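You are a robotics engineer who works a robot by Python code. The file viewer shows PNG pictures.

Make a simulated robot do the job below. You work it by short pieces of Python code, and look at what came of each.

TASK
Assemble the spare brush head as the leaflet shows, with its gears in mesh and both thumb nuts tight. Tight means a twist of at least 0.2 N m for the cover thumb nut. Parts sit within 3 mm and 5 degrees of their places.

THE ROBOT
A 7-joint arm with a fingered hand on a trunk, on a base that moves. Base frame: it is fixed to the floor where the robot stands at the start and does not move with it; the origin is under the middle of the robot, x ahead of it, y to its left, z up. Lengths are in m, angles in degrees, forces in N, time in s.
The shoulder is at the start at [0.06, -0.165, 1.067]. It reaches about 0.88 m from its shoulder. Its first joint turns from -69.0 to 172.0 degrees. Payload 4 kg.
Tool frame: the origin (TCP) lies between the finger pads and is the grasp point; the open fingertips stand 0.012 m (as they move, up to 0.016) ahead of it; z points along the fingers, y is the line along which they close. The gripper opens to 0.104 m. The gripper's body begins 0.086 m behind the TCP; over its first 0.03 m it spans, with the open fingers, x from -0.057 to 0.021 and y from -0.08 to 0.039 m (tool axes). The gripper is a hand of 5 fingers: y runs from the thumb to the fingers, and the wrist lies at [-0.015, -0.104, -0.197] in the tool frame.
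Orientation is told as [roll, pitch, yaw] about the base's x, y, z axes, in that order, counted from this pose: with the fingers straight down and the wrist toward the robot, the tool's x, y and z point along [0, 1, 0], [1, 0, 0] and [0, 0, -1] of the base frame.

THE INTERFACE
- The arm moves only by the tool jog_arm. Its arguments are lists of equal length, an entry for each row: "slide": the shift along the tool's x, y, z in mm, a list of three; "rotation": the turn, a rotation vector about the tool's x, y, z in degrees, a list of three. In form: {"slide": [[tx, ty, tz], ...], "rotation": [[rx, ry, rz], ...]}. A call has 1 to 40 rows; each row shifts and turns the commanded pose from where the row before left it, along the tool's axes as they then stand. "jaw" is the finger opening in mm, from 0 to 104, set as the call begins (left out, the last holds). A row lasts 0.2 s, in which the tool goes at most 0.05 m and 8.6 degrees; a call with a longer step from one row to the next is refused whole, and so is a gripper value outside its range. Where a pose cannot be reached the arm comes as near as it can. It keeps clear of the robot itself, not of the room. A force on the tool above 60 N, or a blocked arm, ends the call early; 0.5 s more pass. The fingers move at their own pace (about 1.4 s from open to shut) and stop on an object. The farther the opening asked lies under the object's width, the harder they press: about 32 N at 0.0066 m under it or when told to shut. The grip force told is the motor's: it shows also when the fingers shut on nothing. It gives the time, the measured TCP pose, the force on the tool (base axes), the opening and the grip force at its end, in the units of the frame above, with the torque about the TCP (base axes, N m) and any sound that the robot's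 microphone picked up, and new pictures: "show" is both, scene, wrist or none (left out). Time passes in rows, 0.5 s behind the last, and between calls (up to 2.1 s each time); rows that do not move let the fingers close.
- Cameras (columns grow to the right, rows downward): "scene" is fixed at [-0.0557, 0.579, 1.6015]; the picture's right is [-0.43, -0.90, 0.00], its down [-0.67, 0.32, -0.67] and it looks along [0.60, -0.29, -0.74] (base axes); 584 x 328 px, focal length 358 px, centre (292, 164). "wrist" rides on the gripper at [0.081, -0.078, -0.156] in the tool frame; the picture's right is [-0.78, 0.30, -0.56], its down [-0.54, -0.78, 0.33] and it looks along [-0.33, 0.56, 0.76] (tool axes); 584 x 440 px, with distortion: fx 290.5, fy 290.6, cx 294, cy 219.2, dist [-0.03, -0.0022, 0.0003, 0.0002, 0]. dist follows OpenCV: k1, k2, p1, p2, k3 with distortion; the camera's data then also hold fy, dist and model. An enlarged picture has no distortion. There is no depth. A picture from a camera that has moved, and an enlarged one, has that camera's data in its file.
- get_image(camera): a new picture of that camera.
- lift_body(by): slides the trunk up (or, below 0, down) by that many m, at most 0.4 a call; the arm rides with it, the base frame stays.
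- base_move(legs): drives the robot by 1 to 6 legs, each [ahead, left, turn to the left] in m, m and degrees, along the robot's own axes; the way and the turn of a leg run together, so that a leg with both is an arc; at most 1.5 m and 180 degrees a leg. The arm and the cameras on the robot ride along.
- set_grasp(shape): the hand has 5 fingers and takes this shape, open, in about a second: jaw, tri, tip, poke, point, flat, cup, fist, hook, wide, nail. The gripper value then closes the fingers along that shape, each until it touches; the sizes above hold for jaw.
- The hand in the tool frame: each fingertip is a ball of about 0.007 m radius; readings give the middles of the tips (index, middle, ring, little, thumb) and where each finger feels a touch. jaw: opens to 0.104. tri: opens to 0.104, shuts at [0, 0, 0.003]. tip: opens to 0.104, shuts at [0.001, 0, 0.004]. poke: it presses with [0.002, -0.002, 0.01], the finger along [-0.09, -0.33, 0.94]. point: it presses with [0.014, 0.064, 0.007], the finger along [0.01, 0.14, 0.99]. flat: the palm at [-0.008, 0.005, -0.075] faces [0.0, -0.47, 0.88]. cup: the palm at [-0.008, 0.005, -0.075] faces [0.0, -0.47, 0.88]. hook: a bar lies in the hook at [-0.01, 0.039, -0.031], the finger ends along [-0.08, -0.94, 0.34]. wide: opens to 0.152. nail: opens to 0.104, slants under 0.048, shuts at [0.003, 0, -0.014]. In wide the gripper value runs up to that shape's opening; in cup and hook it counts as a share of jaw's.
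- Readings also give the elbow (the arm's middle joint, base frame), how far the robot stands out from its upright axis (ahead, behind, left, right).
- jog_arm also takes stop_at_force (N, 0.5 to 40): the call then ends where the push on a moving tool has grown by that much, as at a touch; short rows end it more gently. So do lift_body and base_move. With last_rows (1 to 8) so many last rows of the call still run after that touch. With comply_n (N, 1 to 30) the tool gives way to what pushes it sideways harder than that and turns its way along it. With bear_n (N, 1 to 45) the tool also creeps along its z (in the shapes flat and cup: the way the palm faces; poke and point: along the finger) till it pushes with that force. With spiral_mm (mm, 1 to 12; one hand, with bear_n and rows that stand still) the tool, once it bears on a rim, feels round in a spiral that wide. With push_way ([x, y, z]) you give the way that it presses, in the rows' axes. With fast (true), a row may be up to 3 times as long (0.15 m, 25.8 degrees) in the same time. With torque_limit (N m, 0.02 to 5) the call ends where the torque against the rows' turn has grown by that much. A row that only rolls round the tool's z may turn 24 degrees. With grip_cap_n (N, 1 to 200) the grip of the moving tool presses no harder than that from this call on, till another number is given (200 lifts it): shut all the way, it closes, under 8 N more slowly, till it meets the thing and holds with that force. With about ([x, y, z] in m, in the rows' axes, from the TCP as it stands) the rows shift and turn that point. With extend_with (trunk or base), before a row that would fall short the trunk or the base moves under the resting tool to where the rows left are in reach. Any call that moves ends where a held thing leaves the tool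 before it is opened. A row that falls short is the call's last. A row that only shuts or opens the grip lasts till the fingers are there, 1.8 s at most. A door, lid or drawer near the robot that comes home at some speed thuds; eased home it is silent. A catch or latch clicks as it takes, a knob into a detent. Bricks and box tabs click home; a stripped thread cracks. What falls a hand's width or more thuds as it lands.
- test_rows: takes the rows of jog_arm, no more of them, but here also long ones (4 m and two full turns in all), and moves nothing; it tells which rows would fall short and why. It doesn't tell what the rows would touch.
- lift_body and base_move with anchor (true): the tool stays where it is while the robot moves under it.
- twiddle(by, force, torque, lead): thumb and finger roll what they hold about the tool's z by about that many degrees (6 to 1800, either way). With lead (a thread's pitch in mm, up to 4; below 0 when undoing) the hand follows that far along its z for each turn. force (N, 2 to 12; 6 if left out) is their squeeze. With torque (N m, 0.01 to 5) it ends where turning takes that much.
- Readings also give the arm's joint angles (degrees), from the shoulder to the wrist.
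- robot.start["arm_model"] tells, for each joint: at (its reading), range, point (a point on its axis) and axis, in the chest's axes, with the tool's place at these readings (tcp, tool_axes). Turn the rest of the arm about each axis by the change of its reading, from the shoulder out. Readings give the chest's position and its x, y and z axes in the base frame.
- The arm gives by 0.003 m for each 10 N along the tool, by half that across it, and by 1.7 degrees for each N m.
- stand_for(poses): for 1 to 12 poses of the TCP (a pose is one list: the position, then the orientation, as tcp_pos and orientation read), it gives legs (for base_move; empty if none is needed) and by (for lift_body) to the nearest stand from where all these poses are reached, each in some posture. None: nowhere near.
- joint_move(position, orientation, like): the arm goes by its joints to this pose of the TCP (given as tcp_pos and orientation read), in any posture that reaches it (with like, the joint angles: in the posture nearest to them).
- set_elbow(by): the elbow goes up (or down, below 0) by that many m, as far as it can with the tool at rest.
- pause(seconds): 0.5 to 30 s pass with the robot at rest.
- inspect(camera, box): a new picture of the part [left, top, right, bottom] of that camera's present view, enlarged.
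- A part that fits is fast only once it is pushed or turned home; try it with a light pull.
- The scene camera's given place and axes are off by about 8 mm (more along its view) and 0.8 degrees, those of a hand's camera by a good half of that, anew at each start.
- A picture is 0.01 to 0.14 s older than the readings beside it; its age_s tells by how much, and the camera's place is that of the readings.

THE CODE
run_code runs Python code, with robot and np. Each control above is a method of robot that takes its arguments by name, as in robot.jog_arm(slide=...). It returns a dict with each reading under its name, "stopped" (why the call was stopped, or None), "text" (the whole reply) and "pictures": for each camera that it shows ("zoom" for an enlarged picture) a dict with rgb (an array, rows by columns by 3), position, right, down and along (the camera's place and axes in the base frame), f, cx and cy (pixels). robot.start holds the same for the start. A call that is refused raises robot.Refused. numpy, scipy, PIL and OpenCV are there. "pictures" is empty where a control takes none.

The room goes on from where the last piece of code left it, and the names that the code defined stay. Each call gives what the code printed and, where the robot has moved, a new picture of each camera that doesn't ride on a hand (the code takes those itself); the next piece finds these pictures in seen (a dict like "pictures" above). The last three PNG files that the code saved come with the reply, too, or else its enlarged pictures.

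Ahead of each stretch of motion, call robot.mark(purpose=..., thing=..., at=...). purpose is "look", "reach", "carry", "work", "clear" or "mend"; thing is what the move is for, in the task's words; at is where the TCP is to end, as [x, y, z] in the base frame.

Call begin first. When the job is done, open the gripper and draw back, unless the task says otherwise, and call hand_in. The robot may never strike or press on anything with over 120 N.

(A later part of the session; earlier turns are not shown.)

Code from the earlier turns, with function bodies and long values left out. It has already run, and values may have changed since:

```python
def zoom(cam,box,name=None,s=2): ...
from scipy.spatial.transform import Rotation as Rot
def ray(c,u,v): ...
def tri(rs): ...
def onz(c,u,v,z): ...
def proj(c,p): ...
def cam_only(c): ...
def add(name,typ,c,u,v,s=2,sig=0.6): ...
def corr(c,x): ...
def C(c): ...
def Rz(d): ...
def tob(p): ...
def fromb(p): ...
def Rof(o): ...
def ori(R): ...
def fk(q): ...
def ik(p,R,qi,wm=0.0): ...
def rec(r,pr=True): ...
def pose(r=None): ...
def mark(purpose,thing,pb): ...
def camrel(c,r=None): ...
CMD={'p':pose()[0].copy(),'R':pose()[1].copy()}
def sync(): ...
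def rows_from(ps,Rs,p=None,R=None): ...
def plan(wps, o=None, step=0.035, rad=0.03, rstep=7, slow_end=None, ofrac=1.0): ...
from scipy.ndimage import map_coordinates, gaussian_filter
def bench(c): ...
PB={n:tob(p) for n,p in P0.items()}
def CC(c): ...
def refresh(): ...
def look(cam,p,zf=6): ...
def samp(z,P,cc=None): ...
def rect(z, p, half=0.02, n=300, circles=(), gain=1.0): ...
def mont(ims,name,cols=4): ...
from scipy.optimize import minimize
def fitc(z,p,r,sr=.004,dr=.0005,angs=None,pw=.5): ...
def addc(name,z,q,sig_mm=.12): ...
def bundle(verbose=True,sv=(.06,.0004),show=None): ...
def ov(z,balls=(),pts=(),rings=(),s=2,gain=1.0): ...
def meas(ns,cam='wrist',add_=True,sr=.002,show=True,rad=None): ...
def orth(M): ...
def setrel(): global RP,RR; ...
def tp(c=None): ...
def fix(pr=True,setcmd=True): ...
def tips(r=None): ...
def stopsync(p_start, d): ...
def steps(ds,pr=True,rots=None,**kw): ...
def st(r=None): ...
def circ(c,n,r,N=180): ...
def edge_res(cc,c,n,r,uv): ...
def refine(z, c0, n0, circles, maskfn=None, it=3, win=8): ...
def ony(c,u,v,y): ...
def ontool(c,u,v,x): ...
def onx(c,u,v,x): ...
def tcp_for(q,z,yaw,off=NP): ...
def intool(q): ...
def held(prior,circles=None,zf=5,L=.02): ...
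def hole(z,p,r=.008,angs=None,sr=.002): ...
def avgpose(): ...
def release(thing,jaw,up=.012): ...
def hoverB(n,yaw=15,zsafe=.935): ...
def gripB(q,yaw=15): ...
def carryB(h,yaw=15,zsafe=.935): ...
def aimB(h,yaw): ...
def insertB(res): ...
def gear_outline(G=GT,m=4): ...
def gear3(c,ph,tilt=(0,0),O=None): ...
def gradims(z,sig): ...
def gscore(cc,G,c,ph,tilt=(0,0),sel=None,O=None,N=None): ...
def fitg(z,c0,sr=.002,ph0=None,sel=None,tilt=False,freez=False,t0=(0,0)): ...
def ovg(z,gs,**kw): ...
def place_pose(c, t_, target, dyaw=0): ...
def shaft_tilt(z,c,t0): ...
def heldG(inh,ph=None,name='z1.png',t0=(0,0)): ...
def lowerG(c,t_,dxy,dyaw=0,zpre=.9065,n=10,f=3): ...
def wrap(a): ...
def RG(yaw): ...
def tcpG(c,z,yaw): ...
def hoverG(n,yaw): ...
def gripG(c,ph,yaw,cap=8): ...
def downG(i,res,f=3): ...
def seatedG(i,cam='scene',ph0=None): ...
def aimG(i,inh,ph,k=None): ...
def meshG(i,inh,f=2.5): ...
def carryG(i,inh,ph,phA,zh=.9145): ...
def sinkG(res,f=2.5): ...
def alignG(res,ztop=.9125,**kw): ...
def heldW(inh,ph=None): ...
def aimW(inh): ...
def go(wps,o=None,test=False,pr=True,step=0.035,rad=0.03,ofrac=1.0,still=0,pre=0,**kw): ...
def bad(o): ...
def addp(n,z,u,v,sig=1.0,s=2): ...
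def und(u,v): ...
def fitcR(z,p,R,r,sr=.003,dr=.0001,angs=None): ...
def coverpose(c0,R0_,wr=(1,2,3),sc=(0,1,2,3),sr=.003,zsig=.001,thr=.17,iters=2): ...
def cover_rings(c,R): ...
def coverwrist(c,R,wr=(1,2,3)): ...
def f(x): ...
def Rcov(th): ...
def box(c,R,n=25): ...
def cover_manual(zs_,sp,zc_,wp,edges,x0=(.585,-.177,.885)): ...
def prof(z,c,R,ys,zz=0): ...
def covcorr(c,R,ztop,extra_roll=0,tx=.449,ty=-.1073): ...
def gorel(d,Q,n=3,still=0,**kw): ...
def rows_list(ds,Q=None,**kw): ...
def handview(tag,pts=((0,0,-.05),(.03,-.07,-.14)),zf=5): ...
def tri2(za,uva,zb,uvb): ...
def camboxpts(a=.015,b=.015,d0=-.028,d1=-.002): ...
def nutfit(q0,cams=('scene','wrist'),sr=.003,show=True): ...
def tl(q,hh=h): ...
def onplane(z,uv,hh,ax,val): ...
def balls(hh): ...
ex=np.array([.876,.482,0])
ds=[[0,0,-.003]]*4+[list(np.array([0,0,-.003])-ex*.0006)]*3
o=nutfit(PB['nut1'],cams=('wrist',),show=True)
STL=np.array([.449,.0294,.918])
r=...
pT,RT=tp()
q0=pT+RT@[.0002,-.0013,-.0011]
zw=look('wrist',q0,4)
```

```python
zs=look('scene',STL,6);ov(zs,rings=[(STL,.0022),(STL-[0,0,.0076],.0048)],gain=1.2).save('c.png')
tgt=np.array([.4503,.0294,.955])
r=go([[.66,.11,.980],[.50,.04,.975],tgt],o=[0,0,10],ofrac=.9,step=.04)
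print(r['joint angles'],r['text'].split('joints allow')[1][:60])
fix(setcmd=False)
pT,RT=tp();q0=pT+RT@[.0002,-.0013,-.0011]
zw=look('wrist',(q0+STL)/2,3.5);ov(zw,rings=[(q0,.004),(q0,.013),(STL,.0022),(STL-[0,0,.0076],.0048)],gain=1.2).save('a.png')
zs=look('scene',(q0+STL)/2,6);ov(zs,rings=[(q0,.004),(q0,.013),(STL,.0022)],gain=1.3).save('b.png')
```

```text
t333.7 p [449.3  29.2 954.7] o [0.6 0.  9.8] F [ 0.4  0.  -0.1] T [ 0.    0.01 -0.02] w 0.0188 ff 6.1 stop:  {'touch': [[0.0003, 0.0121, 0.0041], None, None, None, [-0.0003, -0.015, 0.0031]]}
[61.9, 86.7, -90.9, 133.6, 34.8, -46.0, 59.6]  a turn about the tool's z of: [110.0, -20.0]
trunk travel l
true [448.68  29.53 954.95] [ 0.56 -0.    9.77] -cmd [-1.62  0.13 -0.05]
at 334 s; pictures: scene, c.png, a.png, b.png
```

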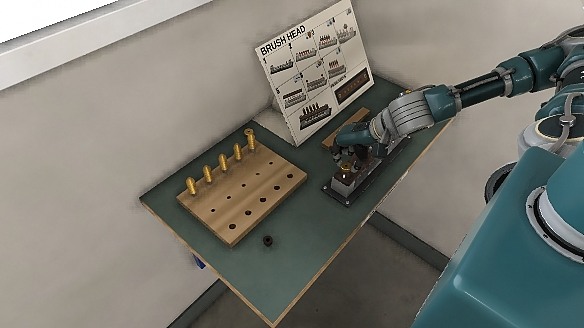

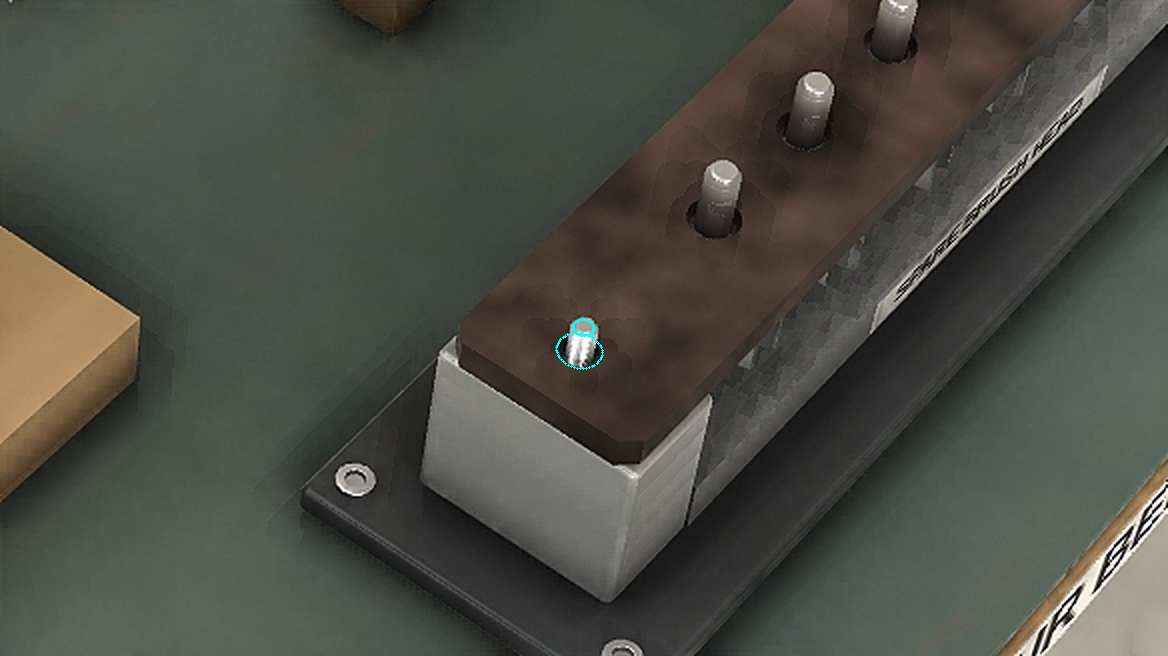

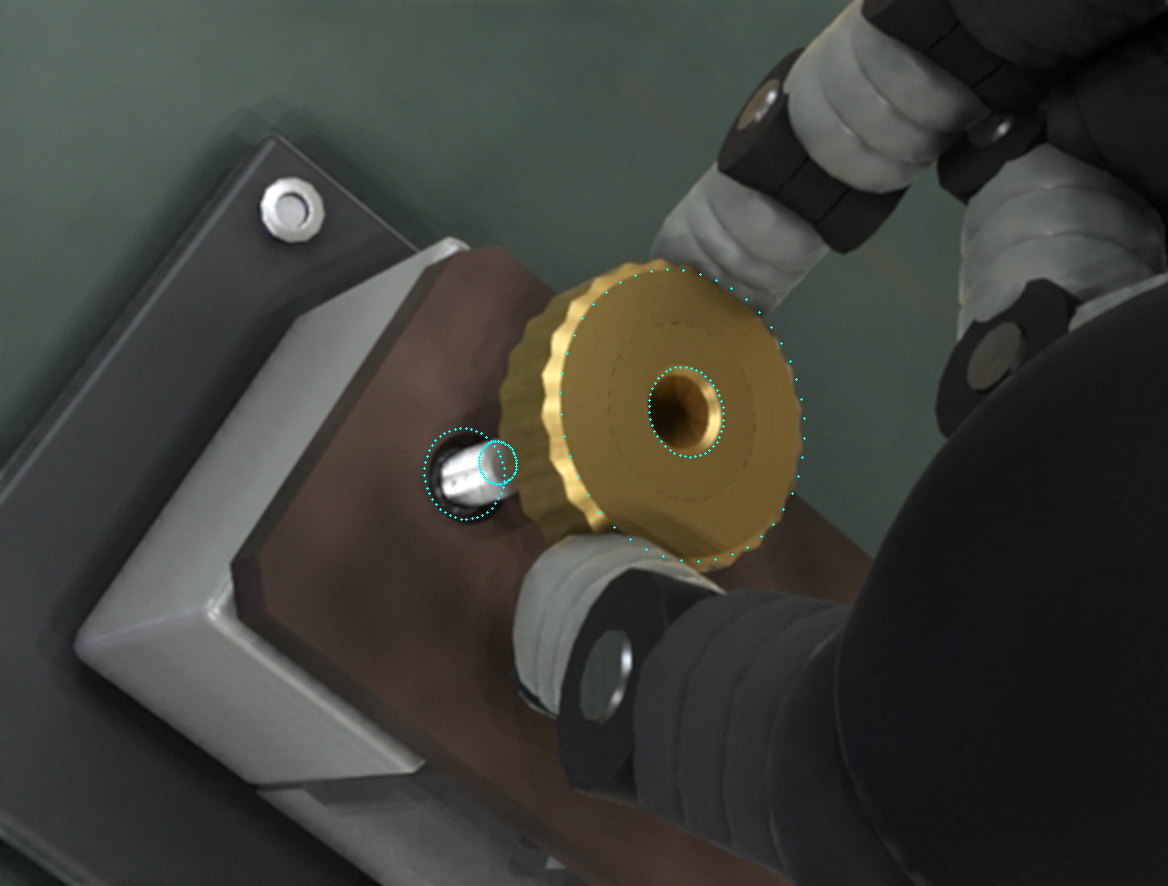

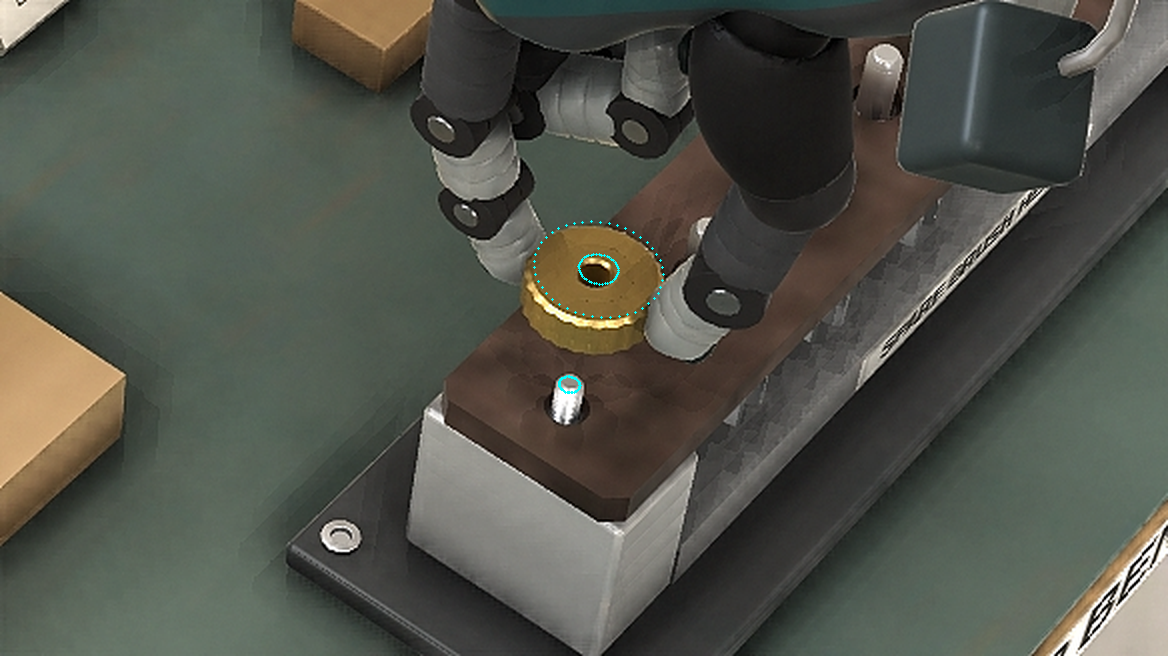

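```python
def gradim(z,sig=1.0):
    I=np.log(z['rgb'].astype(float)+12);return gaussian_filter(I,(sig,sig,0),order=(0,1,0)),gaussian_filter(I,(sig,sig,0),order=(1,0,0))
def projN(c,P):
    d=P-c['position'];w=d@c['along'];return np.stack([c['cx']+c['f']*(d@c['right'])/w,c['cy']+c['f']*(d@c['down'])/w],-1)
print(proj(CC(zw),q0),projN(CC(zw),q0[None]))
def ringscore(cm,G,c,R,r,h=0,A=np.radians(np.arange(0,360,3))):
    P=c+(np.stack([r*np.cos(A),r*np.sin(A),h+0*A],1))@R.T;P2=c+(np.stack([r*np.cos(A+.01),r*np.sin(A+.01),h+0*A],1))@R.T
    u=projN(cm,P);t=projN(cm,P2)-u;t/=np.linalg.norm(t,axis=1)[:,None];s2=0;t2=0
    for k in range(3):
        gx=map_coordinates(G[0][...,k],[u[:,1]-OFF,u[:,0]-OFF],order=1);gy=map_coordinates(G[1][...,k],[u[:,1]-OFF,u[:,0]-OFF],order=1)
        s2=s2+(gx*t[:,1]-gy*t[:,0])**2;t2=t2+(gx*t[:,0]+gy*t[:,1])**2
    return (np.maximum(np.sqrt(s2)-1.0*np.sqrt(t2),0)**.5).mean()
OFF=0.5
def nutpose(q0,t0=(0,0),show=True):
    zw=look('wrist',q0,5);zs=look('scene',q0,6);cw,cs=CC(zw),CC(zs)
    qw,_,_=fitc(zw,q0,.0129,sr=.002,dr=.0001);qs,_,_=fitc(zs,q0,.004,sr=.003,dr=.0001)
    c0=tri([ray(cw,*proj(cw,qw)),ray(cs,*proj(cs,qs))]);
    Gw,Gs=gradim(zw,1.3),gradim(zs,.9)
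    o,d=ray(cw,*proj(cw,qw));cw0=o+d*((c0[0]-o)@d)
    def un(x):return cw0+x[:3]/1000,Rot.from_rotvec([x[3],x[4],0],degrees=True).as_matrix()
    def f(x):
        c,R=un(x);return -(ringscore(cw,Gw,c,R,.0129+x[5]/1000)+.4*ringscore(cw,Gw,c,R,.00395))+.02*((c-cw0)@d*1000)**2
    best=None
    for a_,b_ in((0,0),(3,0),(-3,0),(0,3),(0,-3)):
        x0=np.array([0,0,0,t0[0]+a_,t0[1]+b_,0.]);s=minimize(f,x0,method='Nelder-Mead',options={'initial_simplex':x0+np.r_[np.zeros((1,6)),np.diag([.1,.1,.1,1.5,1.5,.1])],'xatol':.01,'fatol':1e-5,'maxfev':900})
        if best is None or s.fun<best.fun:best=s
    c,R=un(best.x);print('nut top (wrist)',np.round(c*1000,2),'tri',np.round(c0[0]*1000,2),c0[1],'rot x,y',np.round(best.x[3:5],1),'r',round(12.9+best.x[5],2),'score',round(-best.fun,3),'in tool',intool(c))
    if show:
        P=np.r_[circ(c,R[:,2],.0129,48),circ(c,R[:,2],.004,24),circ(c-R[:,2]*.0095,R[:,2],.0139,48)]
        ov(zw,pts=P,gain=1.2).save('a.png');ov(zs,pts=P+(c0[0]-c),gain=1.2).save('b.png')
    return c,R,c0[0]
cN,RN,cNt=nutpose(q0)
def studfit(S):
    out=[]
    for cam in('scene','wrist'):
        z=look(cam,S,6);q,r_,s_=fitc(z,S,.0022,sr=.0015,dr=.0003);q2,r2,s2=fitc(z,np.r_[S[:2],.9104],.0048,sr=.0015,dr=.0002);print(cam,'top',np.round(q*1000,2),round(r_*1000,2),round(s_,2),'hole',np.round(q2*1000,2),round(r2*1000,2),round(s2,2));out.append(rect(z,q,.012,400,[(q,r_),(q2,r2)],1.0))
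    mont(out,'m.png',2)
studfit(STL)
```

```text
[343.5161 205.897 ] [[343.5161 205.897 ]]
nut top (wrist) [448.35  28.96 954.27] tri [448.22  29.05 954.19] [np.float64(0.1), np.float64(0.1)] rot x,y [-1.4  1.3] r 12.99 score 0.528 in tool [-0.52 -0.43  0.68]
scene top [449.33  28.33 918.  ] 1.92 0.23 hole [448.8   29.03 910.4 ] 4.87 0.25
wrist top [447.44  30.8  918.  ] 2.35 0.16 hole [448.87  28.78 910.4 ] 4.82 0.31
at 334 s; pictures: a.png, b.png, m.png
```

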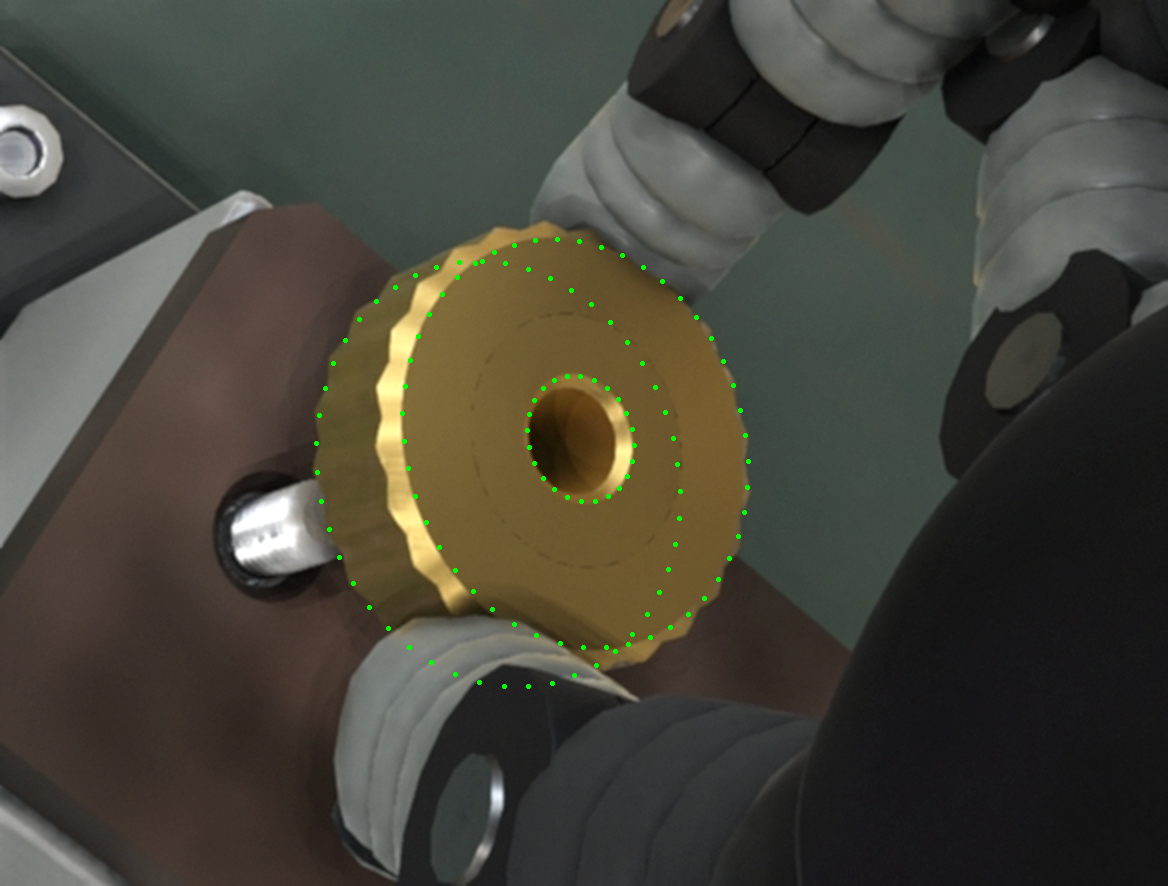

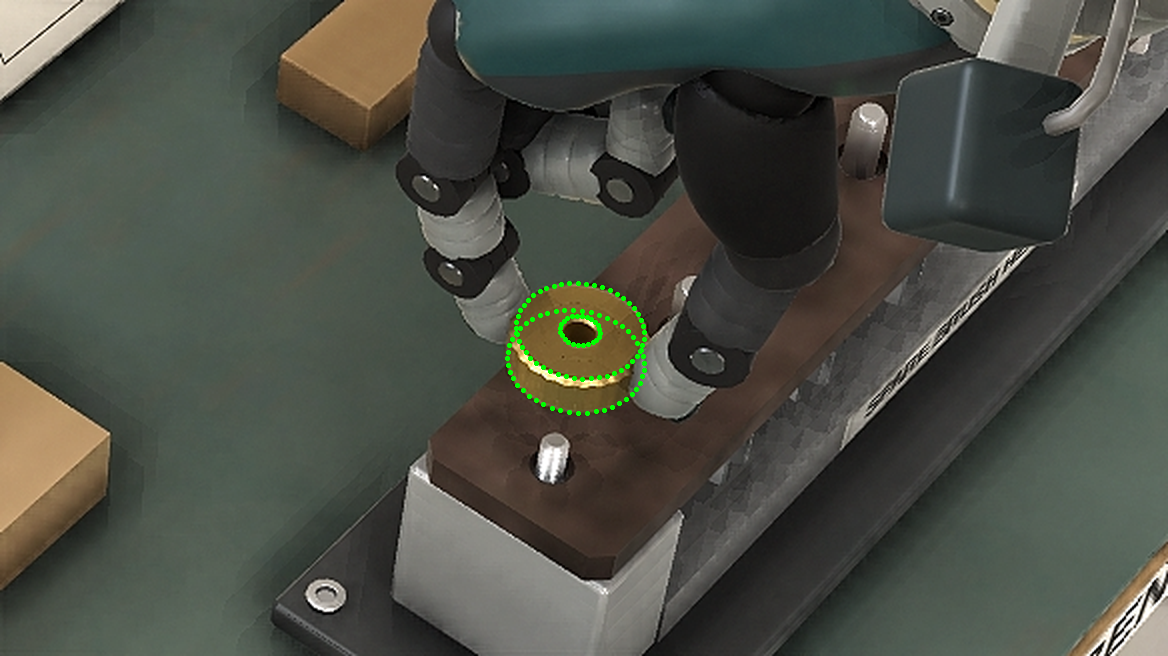

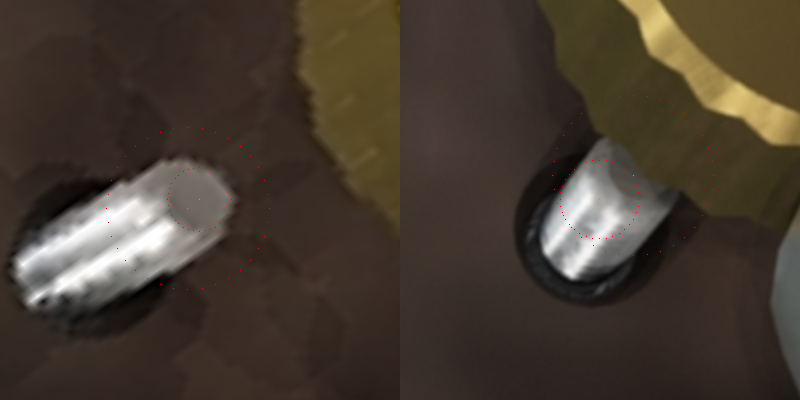

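```python
STL=np.array([.4489,.0291,.919])
bot=cNt-RN[:,2]*.015;d=STL+[0,0,.003]-bot;print(d)
r=rows_list([[d[0]*.6,d[1]*.6,d[2]*.3],[d[0]*.4,d[1]*.4,d[2]*.4],[0,0,d[2]*.2],[0,0,d[2]*.1]])
fix(setcmd=False);pT,RT=tp()
cN,RN,cNt=nutpose(pT+RT@[-.0004,-.0005,.0005])
print('bottom',np.round((cNt-RN[:,2]*.015-STL)*1000,2))
```

```text
[ 0.001   0.0004 -0.0172]
t334.7 p [450.8  31.7 938.8] o [ 0.2 -0.1  9.8] F [ 0.4 -0.2 -0.6] T [-0.02 -0.    0.03] w 0.0188 ff 6.1 stop:  {'touch': [[-0.0002, 0.0114, 0.0042], None, None, None, [0.0004, -0.0151, 0.0027]]}
true [450.32  31.33 937.07] [ 0.17 -0.14  9.87] -cmd [-0.99  1.51 -0.74]
nut top (wrist) [448.49  31.95 939.13] tri [448.98  31.82 939.46] [np.float64(0.7), np.float64(0.7)] rot x,y [-1.4  1.4] r 12.78 score 0.519 in tool [ 0.94 -1.7  -2.06]
bottom [-0.28  2.34  5.47]
at 335 s; pictures: scene, a.png, b.png
```

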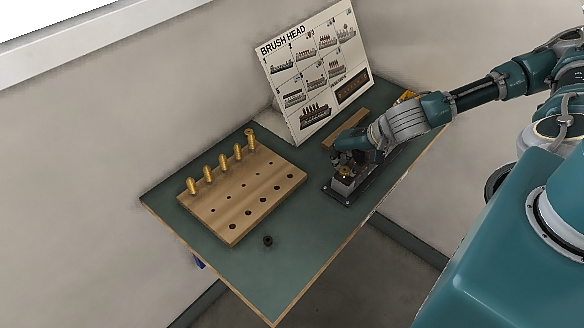

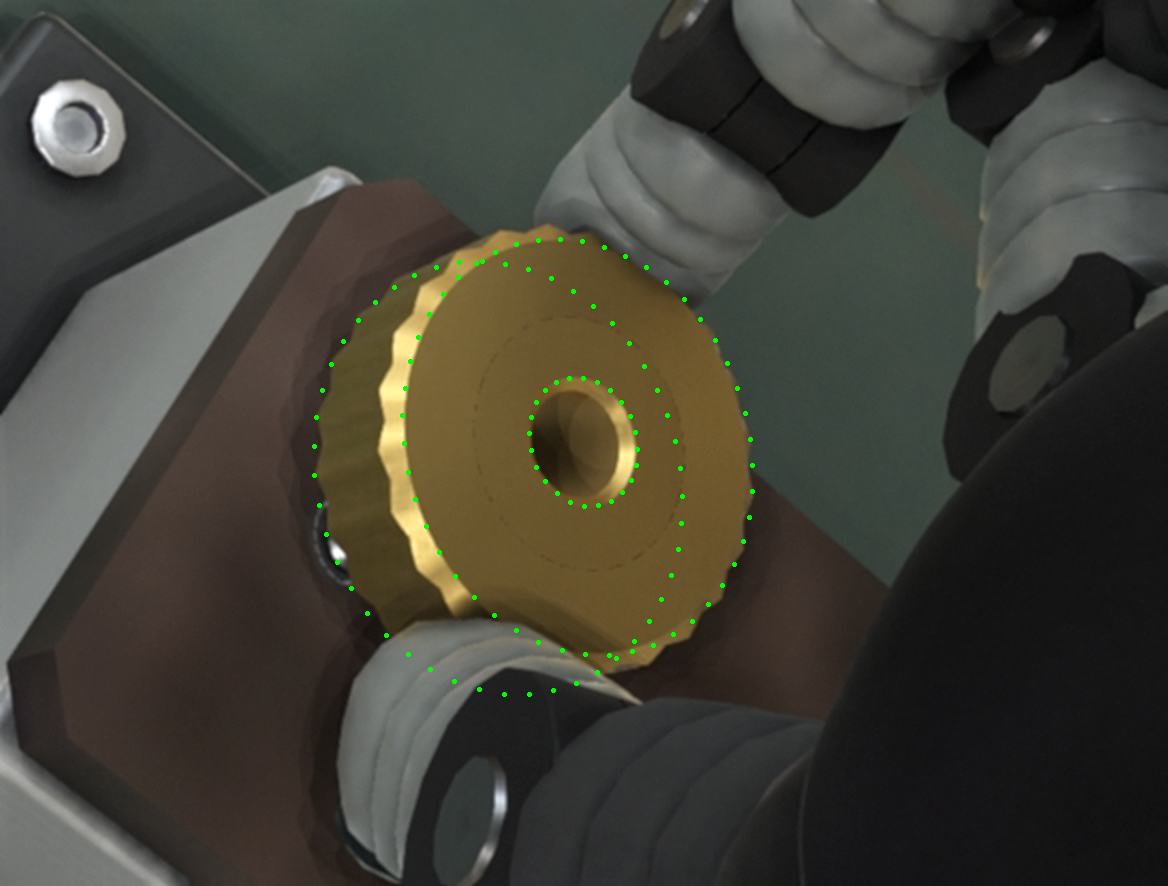

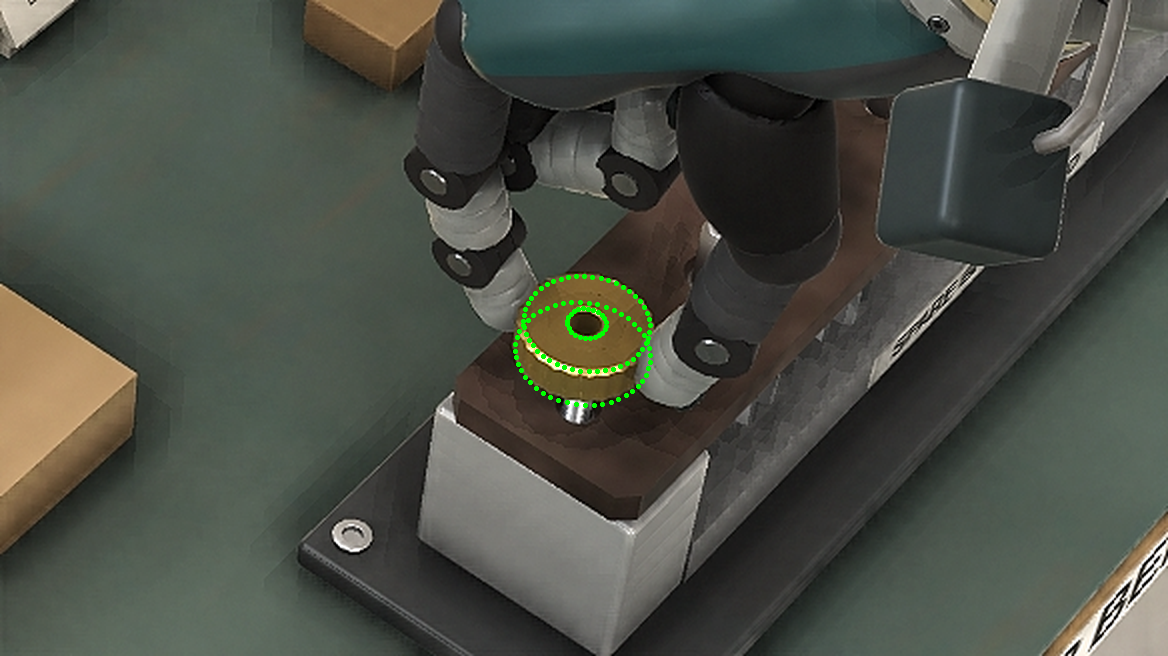

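```python
r=rows_list([[0,-.0012,-.001],[0,-.0007,-.0015]]+[[0,0,-.0015]]*7,stop_at_force=2)
fix(setcmd=False)
def nutscene(q0):
    z=look('scene',q0,6);q,r_,s_=fitc(z,q0,.004,sr=.003,dr=.0001);return q,z
pA,RA=avgpose();q0=pA+RA@[.0002,-.0012,-.0008];q,z=nutscene(q0);print('by pose',np.round(q0*1000,2),'scene',np.round(q*1000,2))
cN,RN,cNt=nutpose(tp()[0]+tp()[1]@[.0002,-.0012,-.0008])
```

```text
t336.8 p [450.2  29.4 930. ] o [ 0.2 -0.1  9.8] F [-0.6  1.9 -1.4] T [ 0.03 -0.02  0.04] w 0.0198 ff 6.1 stop: stopped in row 8: the force on the tool changed by as much as was asked; the commanded pos {'touch': [[0.0003, 0.0123, 0.005], None, None, None, [0.0001, -0.0151, 0.0037]]}
true [450.51  29.05 931.  ] [ 0.24 -0.16  9.92] -cmd [ 0.32 -0.37  1.  ]
by pose [449.14  29.23 931.3 ] scene [448.41  30.14 931.3 ]
nut top (wrist) [449.37  29.   930.67] tri [449.09  29.16 930.44] [np.float64(0.3), np.float64(0.3)] rot x,y [-1.1  0.4] r 12.97 score 0.524 in tool [ 0.15 -1.14  0.33]
at 337 s; pictures: scene, a.png, b.png
```

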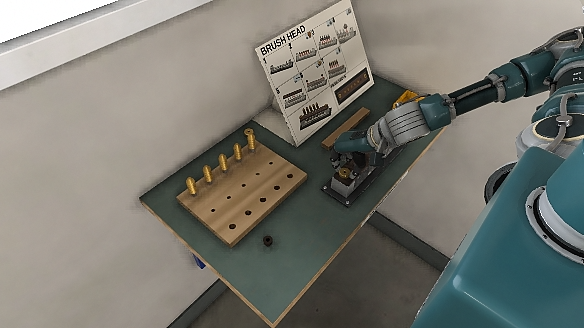

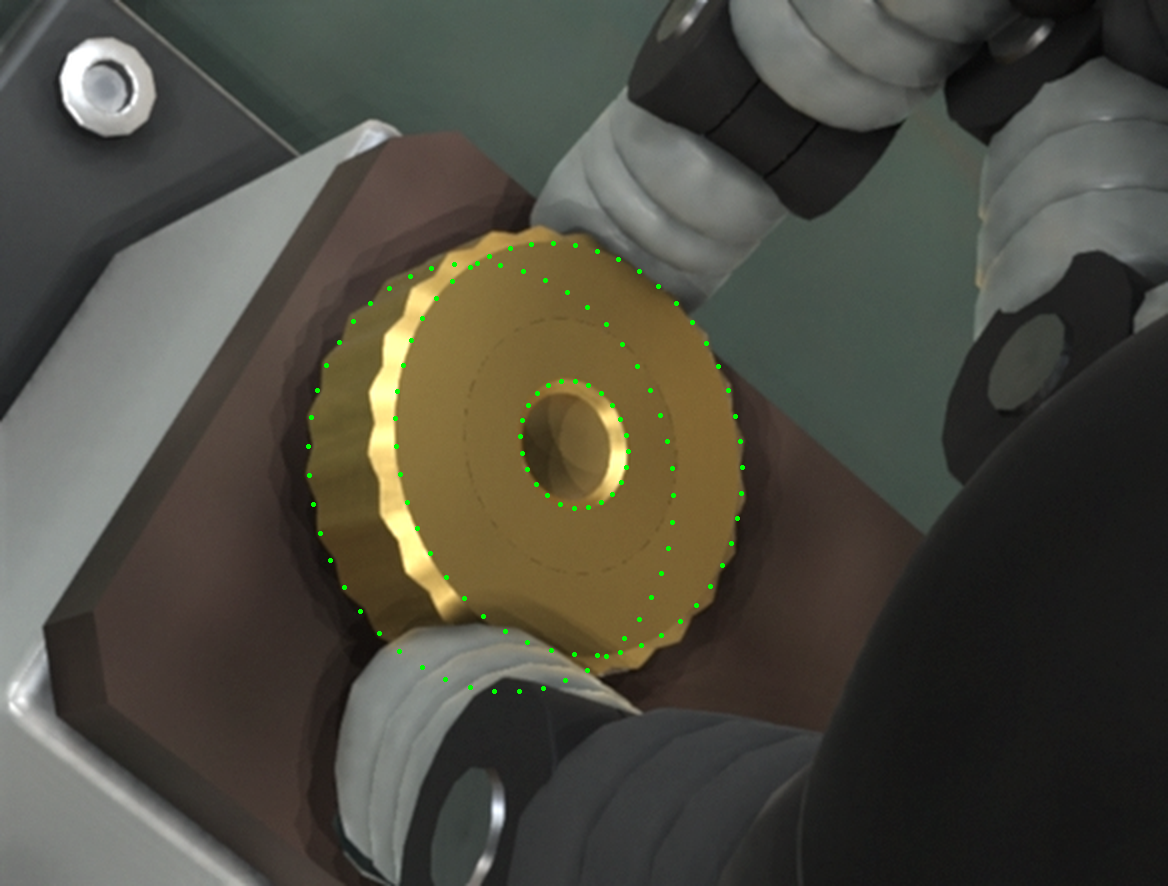

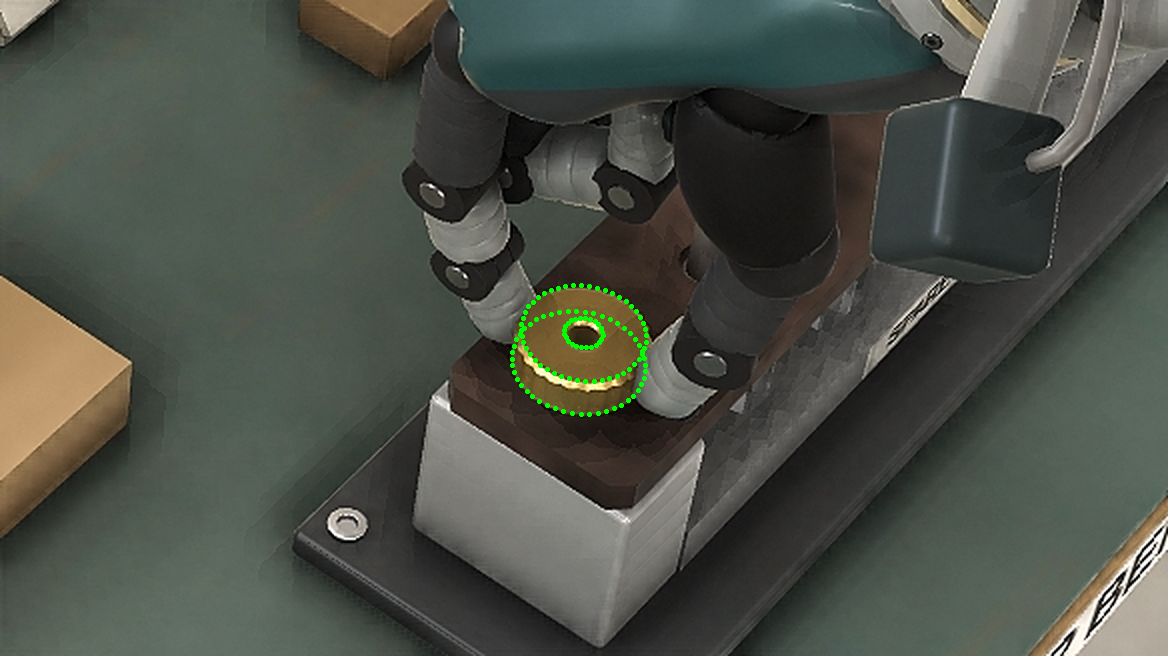

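```python
mark('work','thumb nut',np.array([.450,.029,.925]))
r=rec(robot.twiddle(by=360,lead=1.0,force=6,torque=0.3));print(r['text'])
fix(setcmd=False)
def nutz(S,z0):
    z=look('scene',np.r_[S[:2],z0],6);q,r_,s_=fitc(z,np.r_[S[:2],z0],.004,sr=.004,dr=.0001);o,d=ray(CC(z),*proj(CC(z),q))
    t=((S[:2]-o[:2])@d[:2])/(d[:2]@d[:2]);P=o+d*t;print('nut top on stud axis',np.round(P*1000,2),round(s_,2));return P
P=nutz(STL,.929)
cN,RN,cNt=nutpose(P)
```

```text
t357.3 p [449.6  27.4 928.6] o [ 0.2 -0.1  9.8] F [-0.1 -0.4  0.5] T [ 0.01 -0.   -0.01] w 0.029 ff 0.1 stop:  {'fingers rolled': 361.0, 'strokes': 10}
clock: 357.3
tcp_pos: [0.4024, 0.2023, 0.9286]
orientation: [0.2, -0.1, 33.0]
wrist_force: [0.1, -0.4, 0.5]
torque: [0.01, 0.0, -0.01]
gripper_width: 0.029
finger_force: 0.1
shape: tip
fingertips: [[0.0061, 0.0213, 0.0053], [-0.0076, -0.0034, -0.0516], [-0.0252, -0.0045, -0.0593], [-0.0365, -0.0073, -0.0655], [-0.0048, -0.0236, 0.0028]]
joint angles: [58.7, 84.8, -92.3, 131.0, 28.9, -43.9, 63.1]
elbow: [0.2269, -0.1414, 1.2589]
trunk travel left (down, up): [-0.78, 0.13]
robot x, y, heading: [-0.0641, 0.2758, 23.9]
stands out: [0.447, 0.24, 0.24, 0.574]
chest position: [-0.0638, 0.2721, 1.2858]
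chest axes: [[0.9159, 0.4014, -0.0012], [-0.4014, 0.9159, 0.0035], [0.0025, -0.0027, 1.0]]
fingers rolled: 361.0
strokes: 10
true [450.55  27.14 929.62] [ 0.13 -0.13  9.89] -cmd [ 0.35 -2.29 -0.38]
nut top on stud axis [448.95  29.13 928.59] 0.3
nut top (wrist) [450.43  27.61 927.84] tri [449.96  27.83 927.47] [np.float64(0.6), np.float64(0.6)] rot x,y [-0.8 -0.3] r 13.07 score 0.528 in tool [ 0.49 -0.04  1.78]
at 357 s; pictures: scene, a.png, b.png
```

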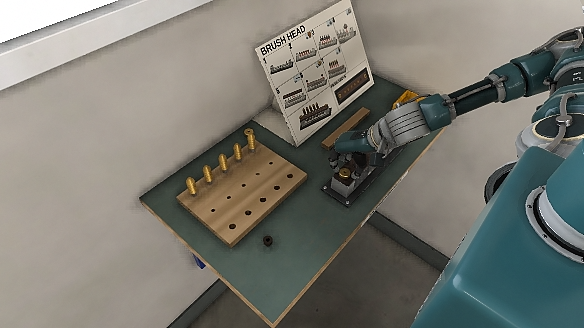

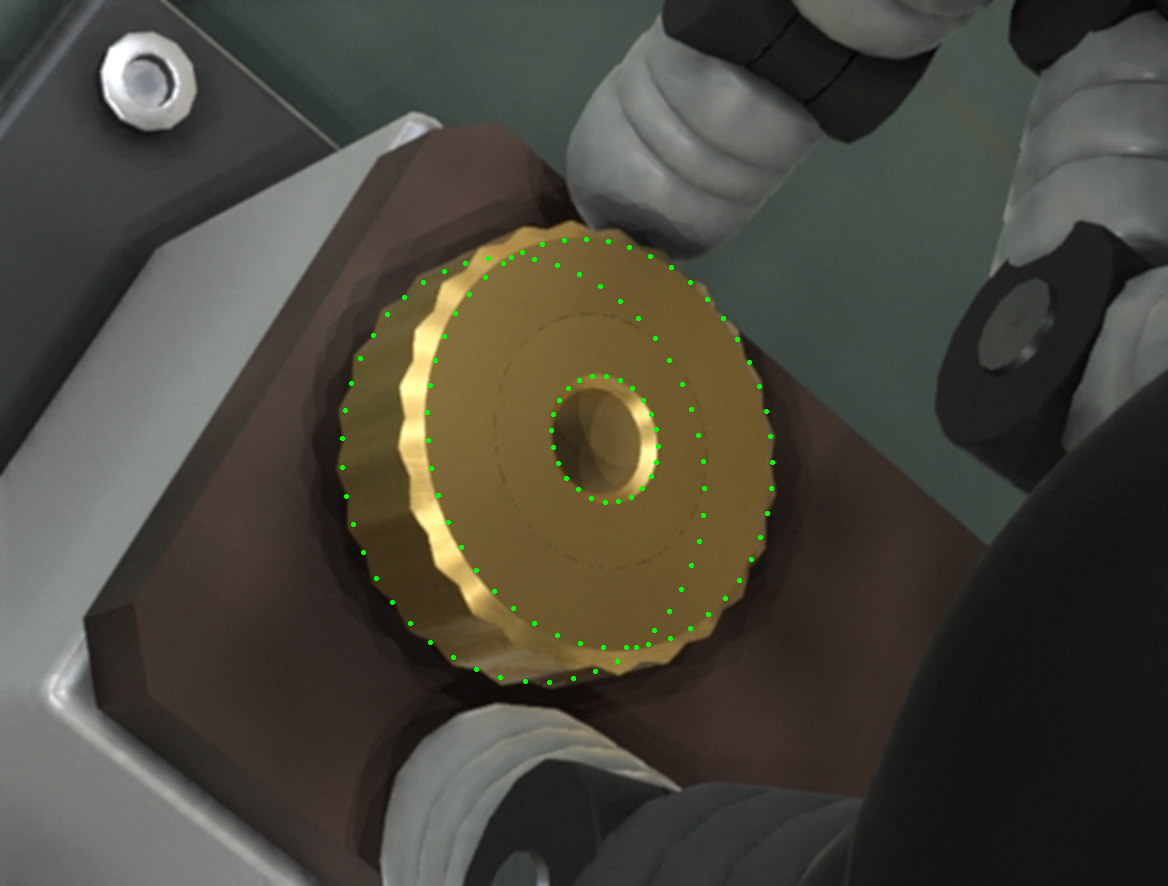

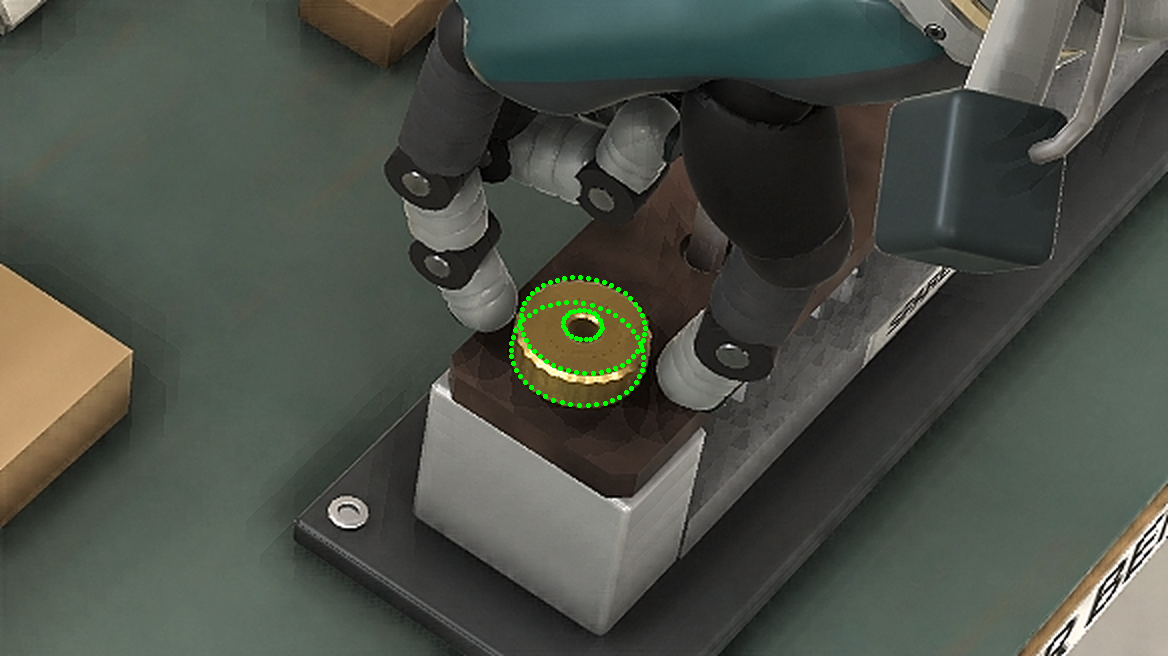

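```python
CMD['p'],CMD['R']=avgpose()
r=rows_list([[0,.0012,-.001]])
r=rec(robot.twiddle(by=1300,lead=1.25,force=6,torque=0.3));print(r['text'])
fix(setcmd=False)
P=nutz(STL,.926)
cN,RN,cNt=nutpose(P)
```

```text
t358.2 p [451.   29.2 927.4] o [ 0.2 -0.1  9.8] F [ 0.1  1.4 -0.2] T [ 0.01 -0.03  0.04] w 0.0297 ff 0.1 stop:  {}
t426.6 p [437.7  17.2 924.3] o [  0.5  -0.3 -88. ] F [-2.1  3.8  4.1] T [-0.04  0.02  0.04] w 0.0396 ff 0.1 stop:  {'mean force': [-3.0, 3.16, 2.37], 'touch': [[0.0036, 0.0276, 0.0102], None, None, None, [0.002, -0.0241, 0.0031]], 'fingers rolled': 920.0, 'strokes': 21}
clock: 426.6
tcp_pos: [0.3955, 0.1882, 0.9243]
orientation: [0.5, -0.3, -64.8]
wrist_force: [-3.4, 2.7, 4.1]
mean force: [-4.0, 1.72, 2.37]
torque: [-0.04, 0.0, 0.04]
gripper_width: 0.0396
finger_force: 0.1
shape: tip
fingertips: [[0.0001, 0.0255, 0.0038], [-0.0073, -0.0043, -0.053], [-0.0253, -0.0062, -0.0609], [-0.0357, -0.0065, -0.0671], [-0.0026, -0.0279, 0.0026]]
touch: [[0.0036, 0.0276, 0.0102], -, -, -, [0.002, -0.0241, 0.0031]]
joint angles: [54.6, 57.6, -81.7, 123.2, 45.1, -115.6, 152.0]
elbow: [0.3134, -0.0388, 1.1726]
trunk travel left (down, up): [-0.782, 0.128]
robot x, y, heading: [-0.0641, 0.2758, 23.9]
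stands out: [0.42, 0.24, 0.24, 0.511]
chest position: [-0.065, 0.2745, 1.2871]
chest axes: [[0.9159, 0.4013, -0.0013], [-0.4013, 0.9159, 0.0019], [0.0019, -0.0012, 1.0]]
fingers rolled: 920.0
strokes: 21
true [437.2   15.57 923.92] [  0.45  -0.31 -88.05] -cmd [-12.85 -12.9   -4.19]
nut top on stud axis [453.77  31.68 924.09] 0.08
nut top (wrist) [451.61  33.07 923.99] tri [451.77  33.46 923.82] [np.float64(0.4), np.float64(0.4)] rot x,y [1.7 3.2] r 13.04 score 0.182 in tool [ 14.99 -17.    -0.05]
at 427 s; pictures: scene, a.png, b.png
```

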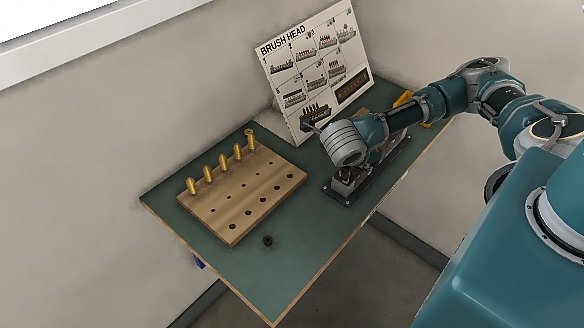

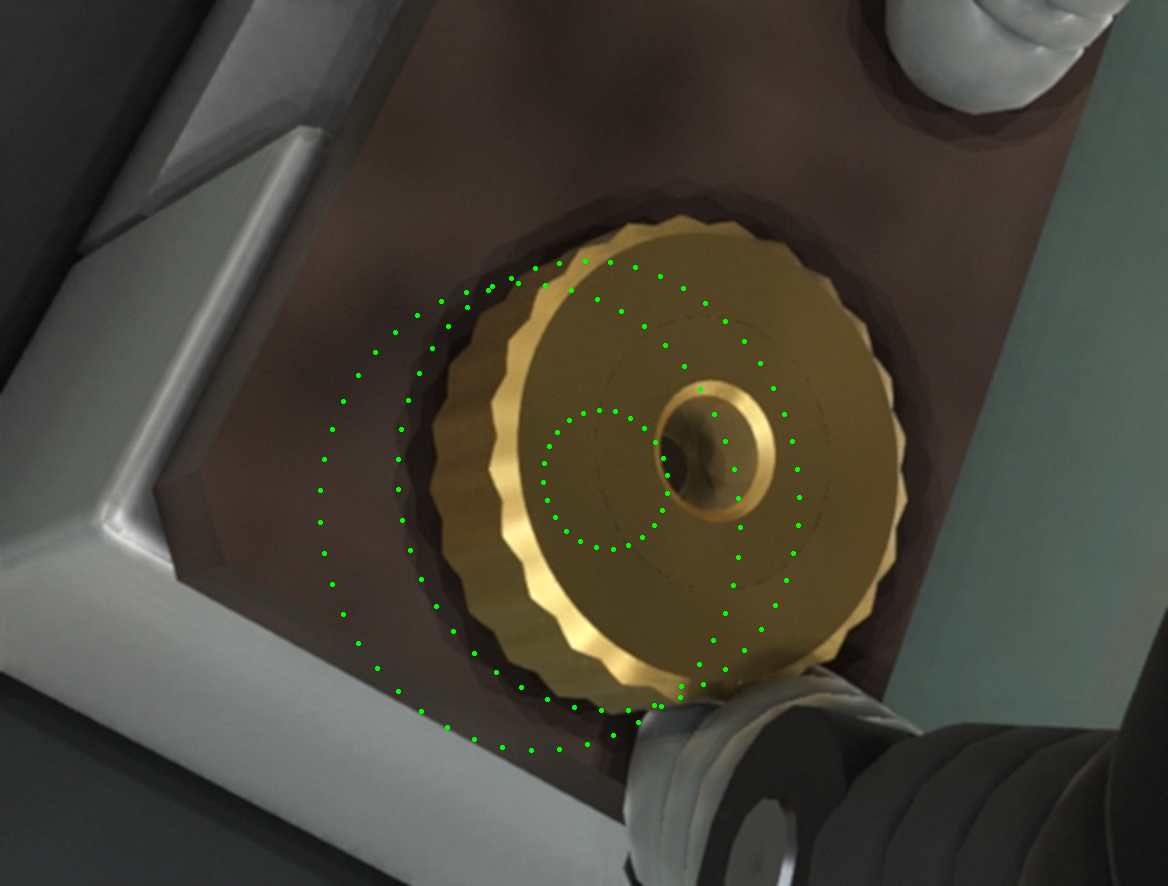

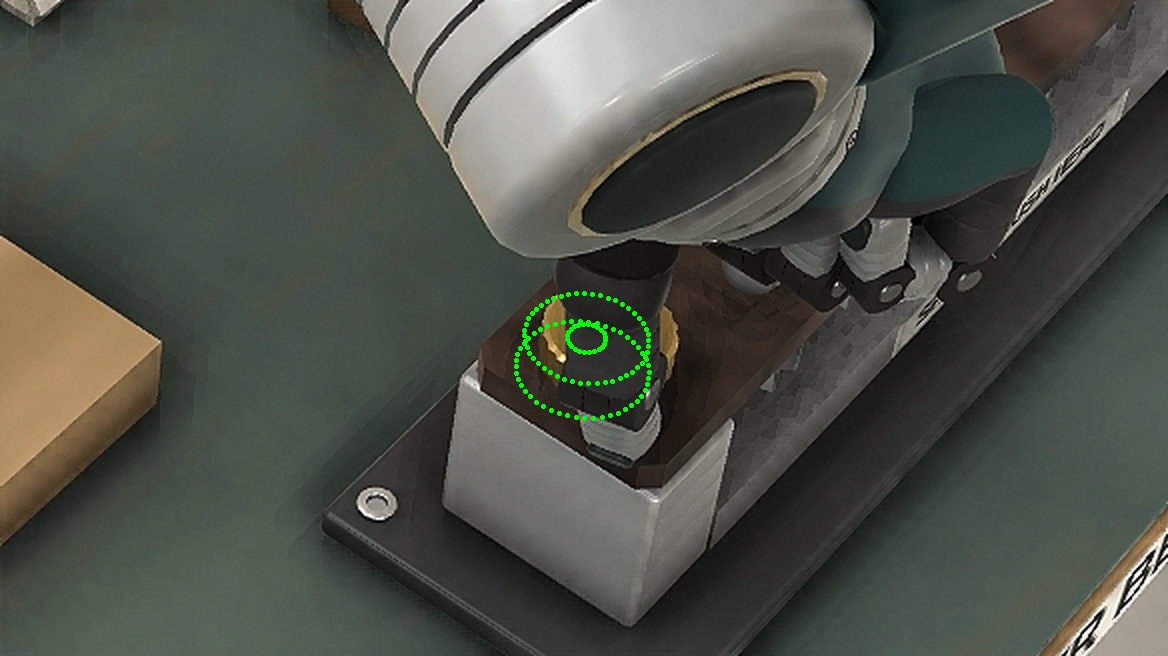

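```python
CMD['p'],CMD['R']=avgpose()
p0_=CMD['p'].copy();tgt=np.array([.4499,.0293,.9255])
mark('mend','thumb nut',tgt)
ps=[p0_+[.0005,.004,.0012],p0_+[.005,.010,.002],np.array([.4489,.0283,.926])];Rs=[CMD['R']]*3
for yw in np.linspace(-88,10,9)[1:]:
    Rk=Rof([0,0,yw]);ps.append(np.r_[STL[:2],.926]+Rk@[0,.001,0]);Rs.append(Rk)
sl,ro=rows_from(np.array(ps),Rs);print(np.round(ro,1))
print(robot.test_rows(slide=sl,rotation=ro)['text'])
ps2=ps[:3]+[np.r_[STL[:2],.926]+Rof([0,0,yw])@[0,.001,0] for yw in np.linspace(-88,10,14)[1:]];Rs2=Rs[:3]+[Rof([0,0,yw]) for yw in np.linspace(-88,10,14)[1:]]
sl,ro=rows_from(np.array(ps2),Rs2);print(np.abs(ro).max())
print(robot.start['arm_model'])
```

```text
[[  0.    0.    0. ]
 [  0.    0.    0. ]
 [  0.    0.    0. ]
 [  0.4  -0.4 -12.3]
 [  0.    0.  -12.2]
 [  0.    0.  -12.3]
 [  0.    0.  -12.3]
 [  0.    0.  -12.2]
 [  0.    0.  -12.2]
 [  0.    0.  -12.2]
 [  0.    0.  -12.2]]
every row is in reach
fingertips at the last pose, as now bent (base frame): [[0.425, 0.218, 0.922], [0.404, 0.195, 0.977], [0.411, 0.179, 0.985], [0.416, 0.17, 0.991], [0.38, 0.187, 0.922]]
7.572439677715179
{'at': [147.33, -16.39, -61.82, 83.19, 108.29, -113.09, 108.24], 'range': [[-66.0, 170.0], [-23.0, 147.0], [-147.0, 147.0], [2.0, 144.0], [-164.0, 164.0], [-115.0, 115.0], [-172.0, 172.0]], 'point': [[0.0589, -0.0952, -0.0001], [0.0589, -0.1652, -0.0001], [0.1116, -0.1365, 0.0824], [0.224, -0.0524, 0.2756], [0.1877, 0.0406, 0.306], [0.0861, 0.2306, 0.3365], [0.1193, 0.2306, 0.2927]], 'axis': [[0.0, -1.0, -0.0002], [0.8424, 0.0001, -0.5388], [0.5169, 0.2821, 0.8082], [-0.6707, -0.4532, 0.5872], [-0.4668, 0.8731, 0.1406], [0.7577, 0.313, 0.5726], [0.6025, 0.0014, -0.7981]], 'slides': [False, False, False, False, False, False, False], 'tcp': [0.1907, 0.2459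, 0.1394], 'tool_axes': [[-0.0008, 1.0, 0.0012], [1.0, 0.0008, 0.0009], [0.0009, 0.0012, -1.0]]}
at 427 s; pictures: scene
```

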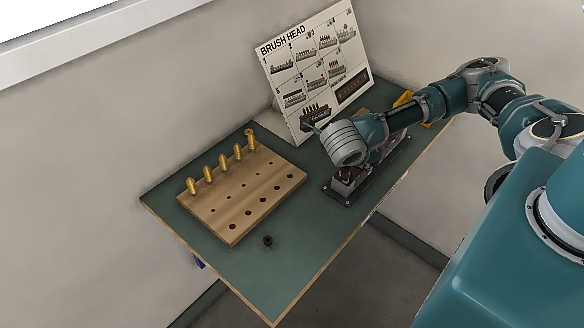

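```python
r=rec(robot.jog_arm(slide=sl,rotation=ro))
if r['stopped']:sync()
else:CMD['p'],CMD['R']=ps2[-1].copy(),Rs2[-1].copy()
print(r['fingertips'],r['joint angles'])
fix(setcmd=False)
P=nutz(STL,.9255)
cN,RN,cNt=nutpose(P)
```

```text
t430.4 p [449.7  28.1 925.2] o [-0.1 -0.1 10.2] F [-0.3 -0.9  1. ] T [ 0.04  0.04 -0.04] w 0.0364 ff 0.2 stop:  {}
[[0.0, 0.0274, 0.004], [-0.0077, -0.0037, -0.0475], [-0.0256, -0.0072, -0.0548], [-0.0356, -0.0077, -0.0615], [0.0, -0.0266, 0.0032]] [61.9, 84.2, -96.7, 130.4, 27.1, -43.4, 64.3]
true [449.17  27.88 926.5 ] [-0.13 -0.14 10.21] -cmd [-0.71 -1.39  0.5 ]
nut top on stud axis [448.94  29.12 925.93] 0.29
nut top (wrist) [450.52  26.56 923.08] tri [450.39  26.63 922.91] [np.float64(0.1), np.float64(0.1)] rot x,y [-0.6 -0.9] r 13.29 score 0.567 in tool [-1.53  1.08  3.43]
at 430 s; pictures: scene, a.png, b.png
```

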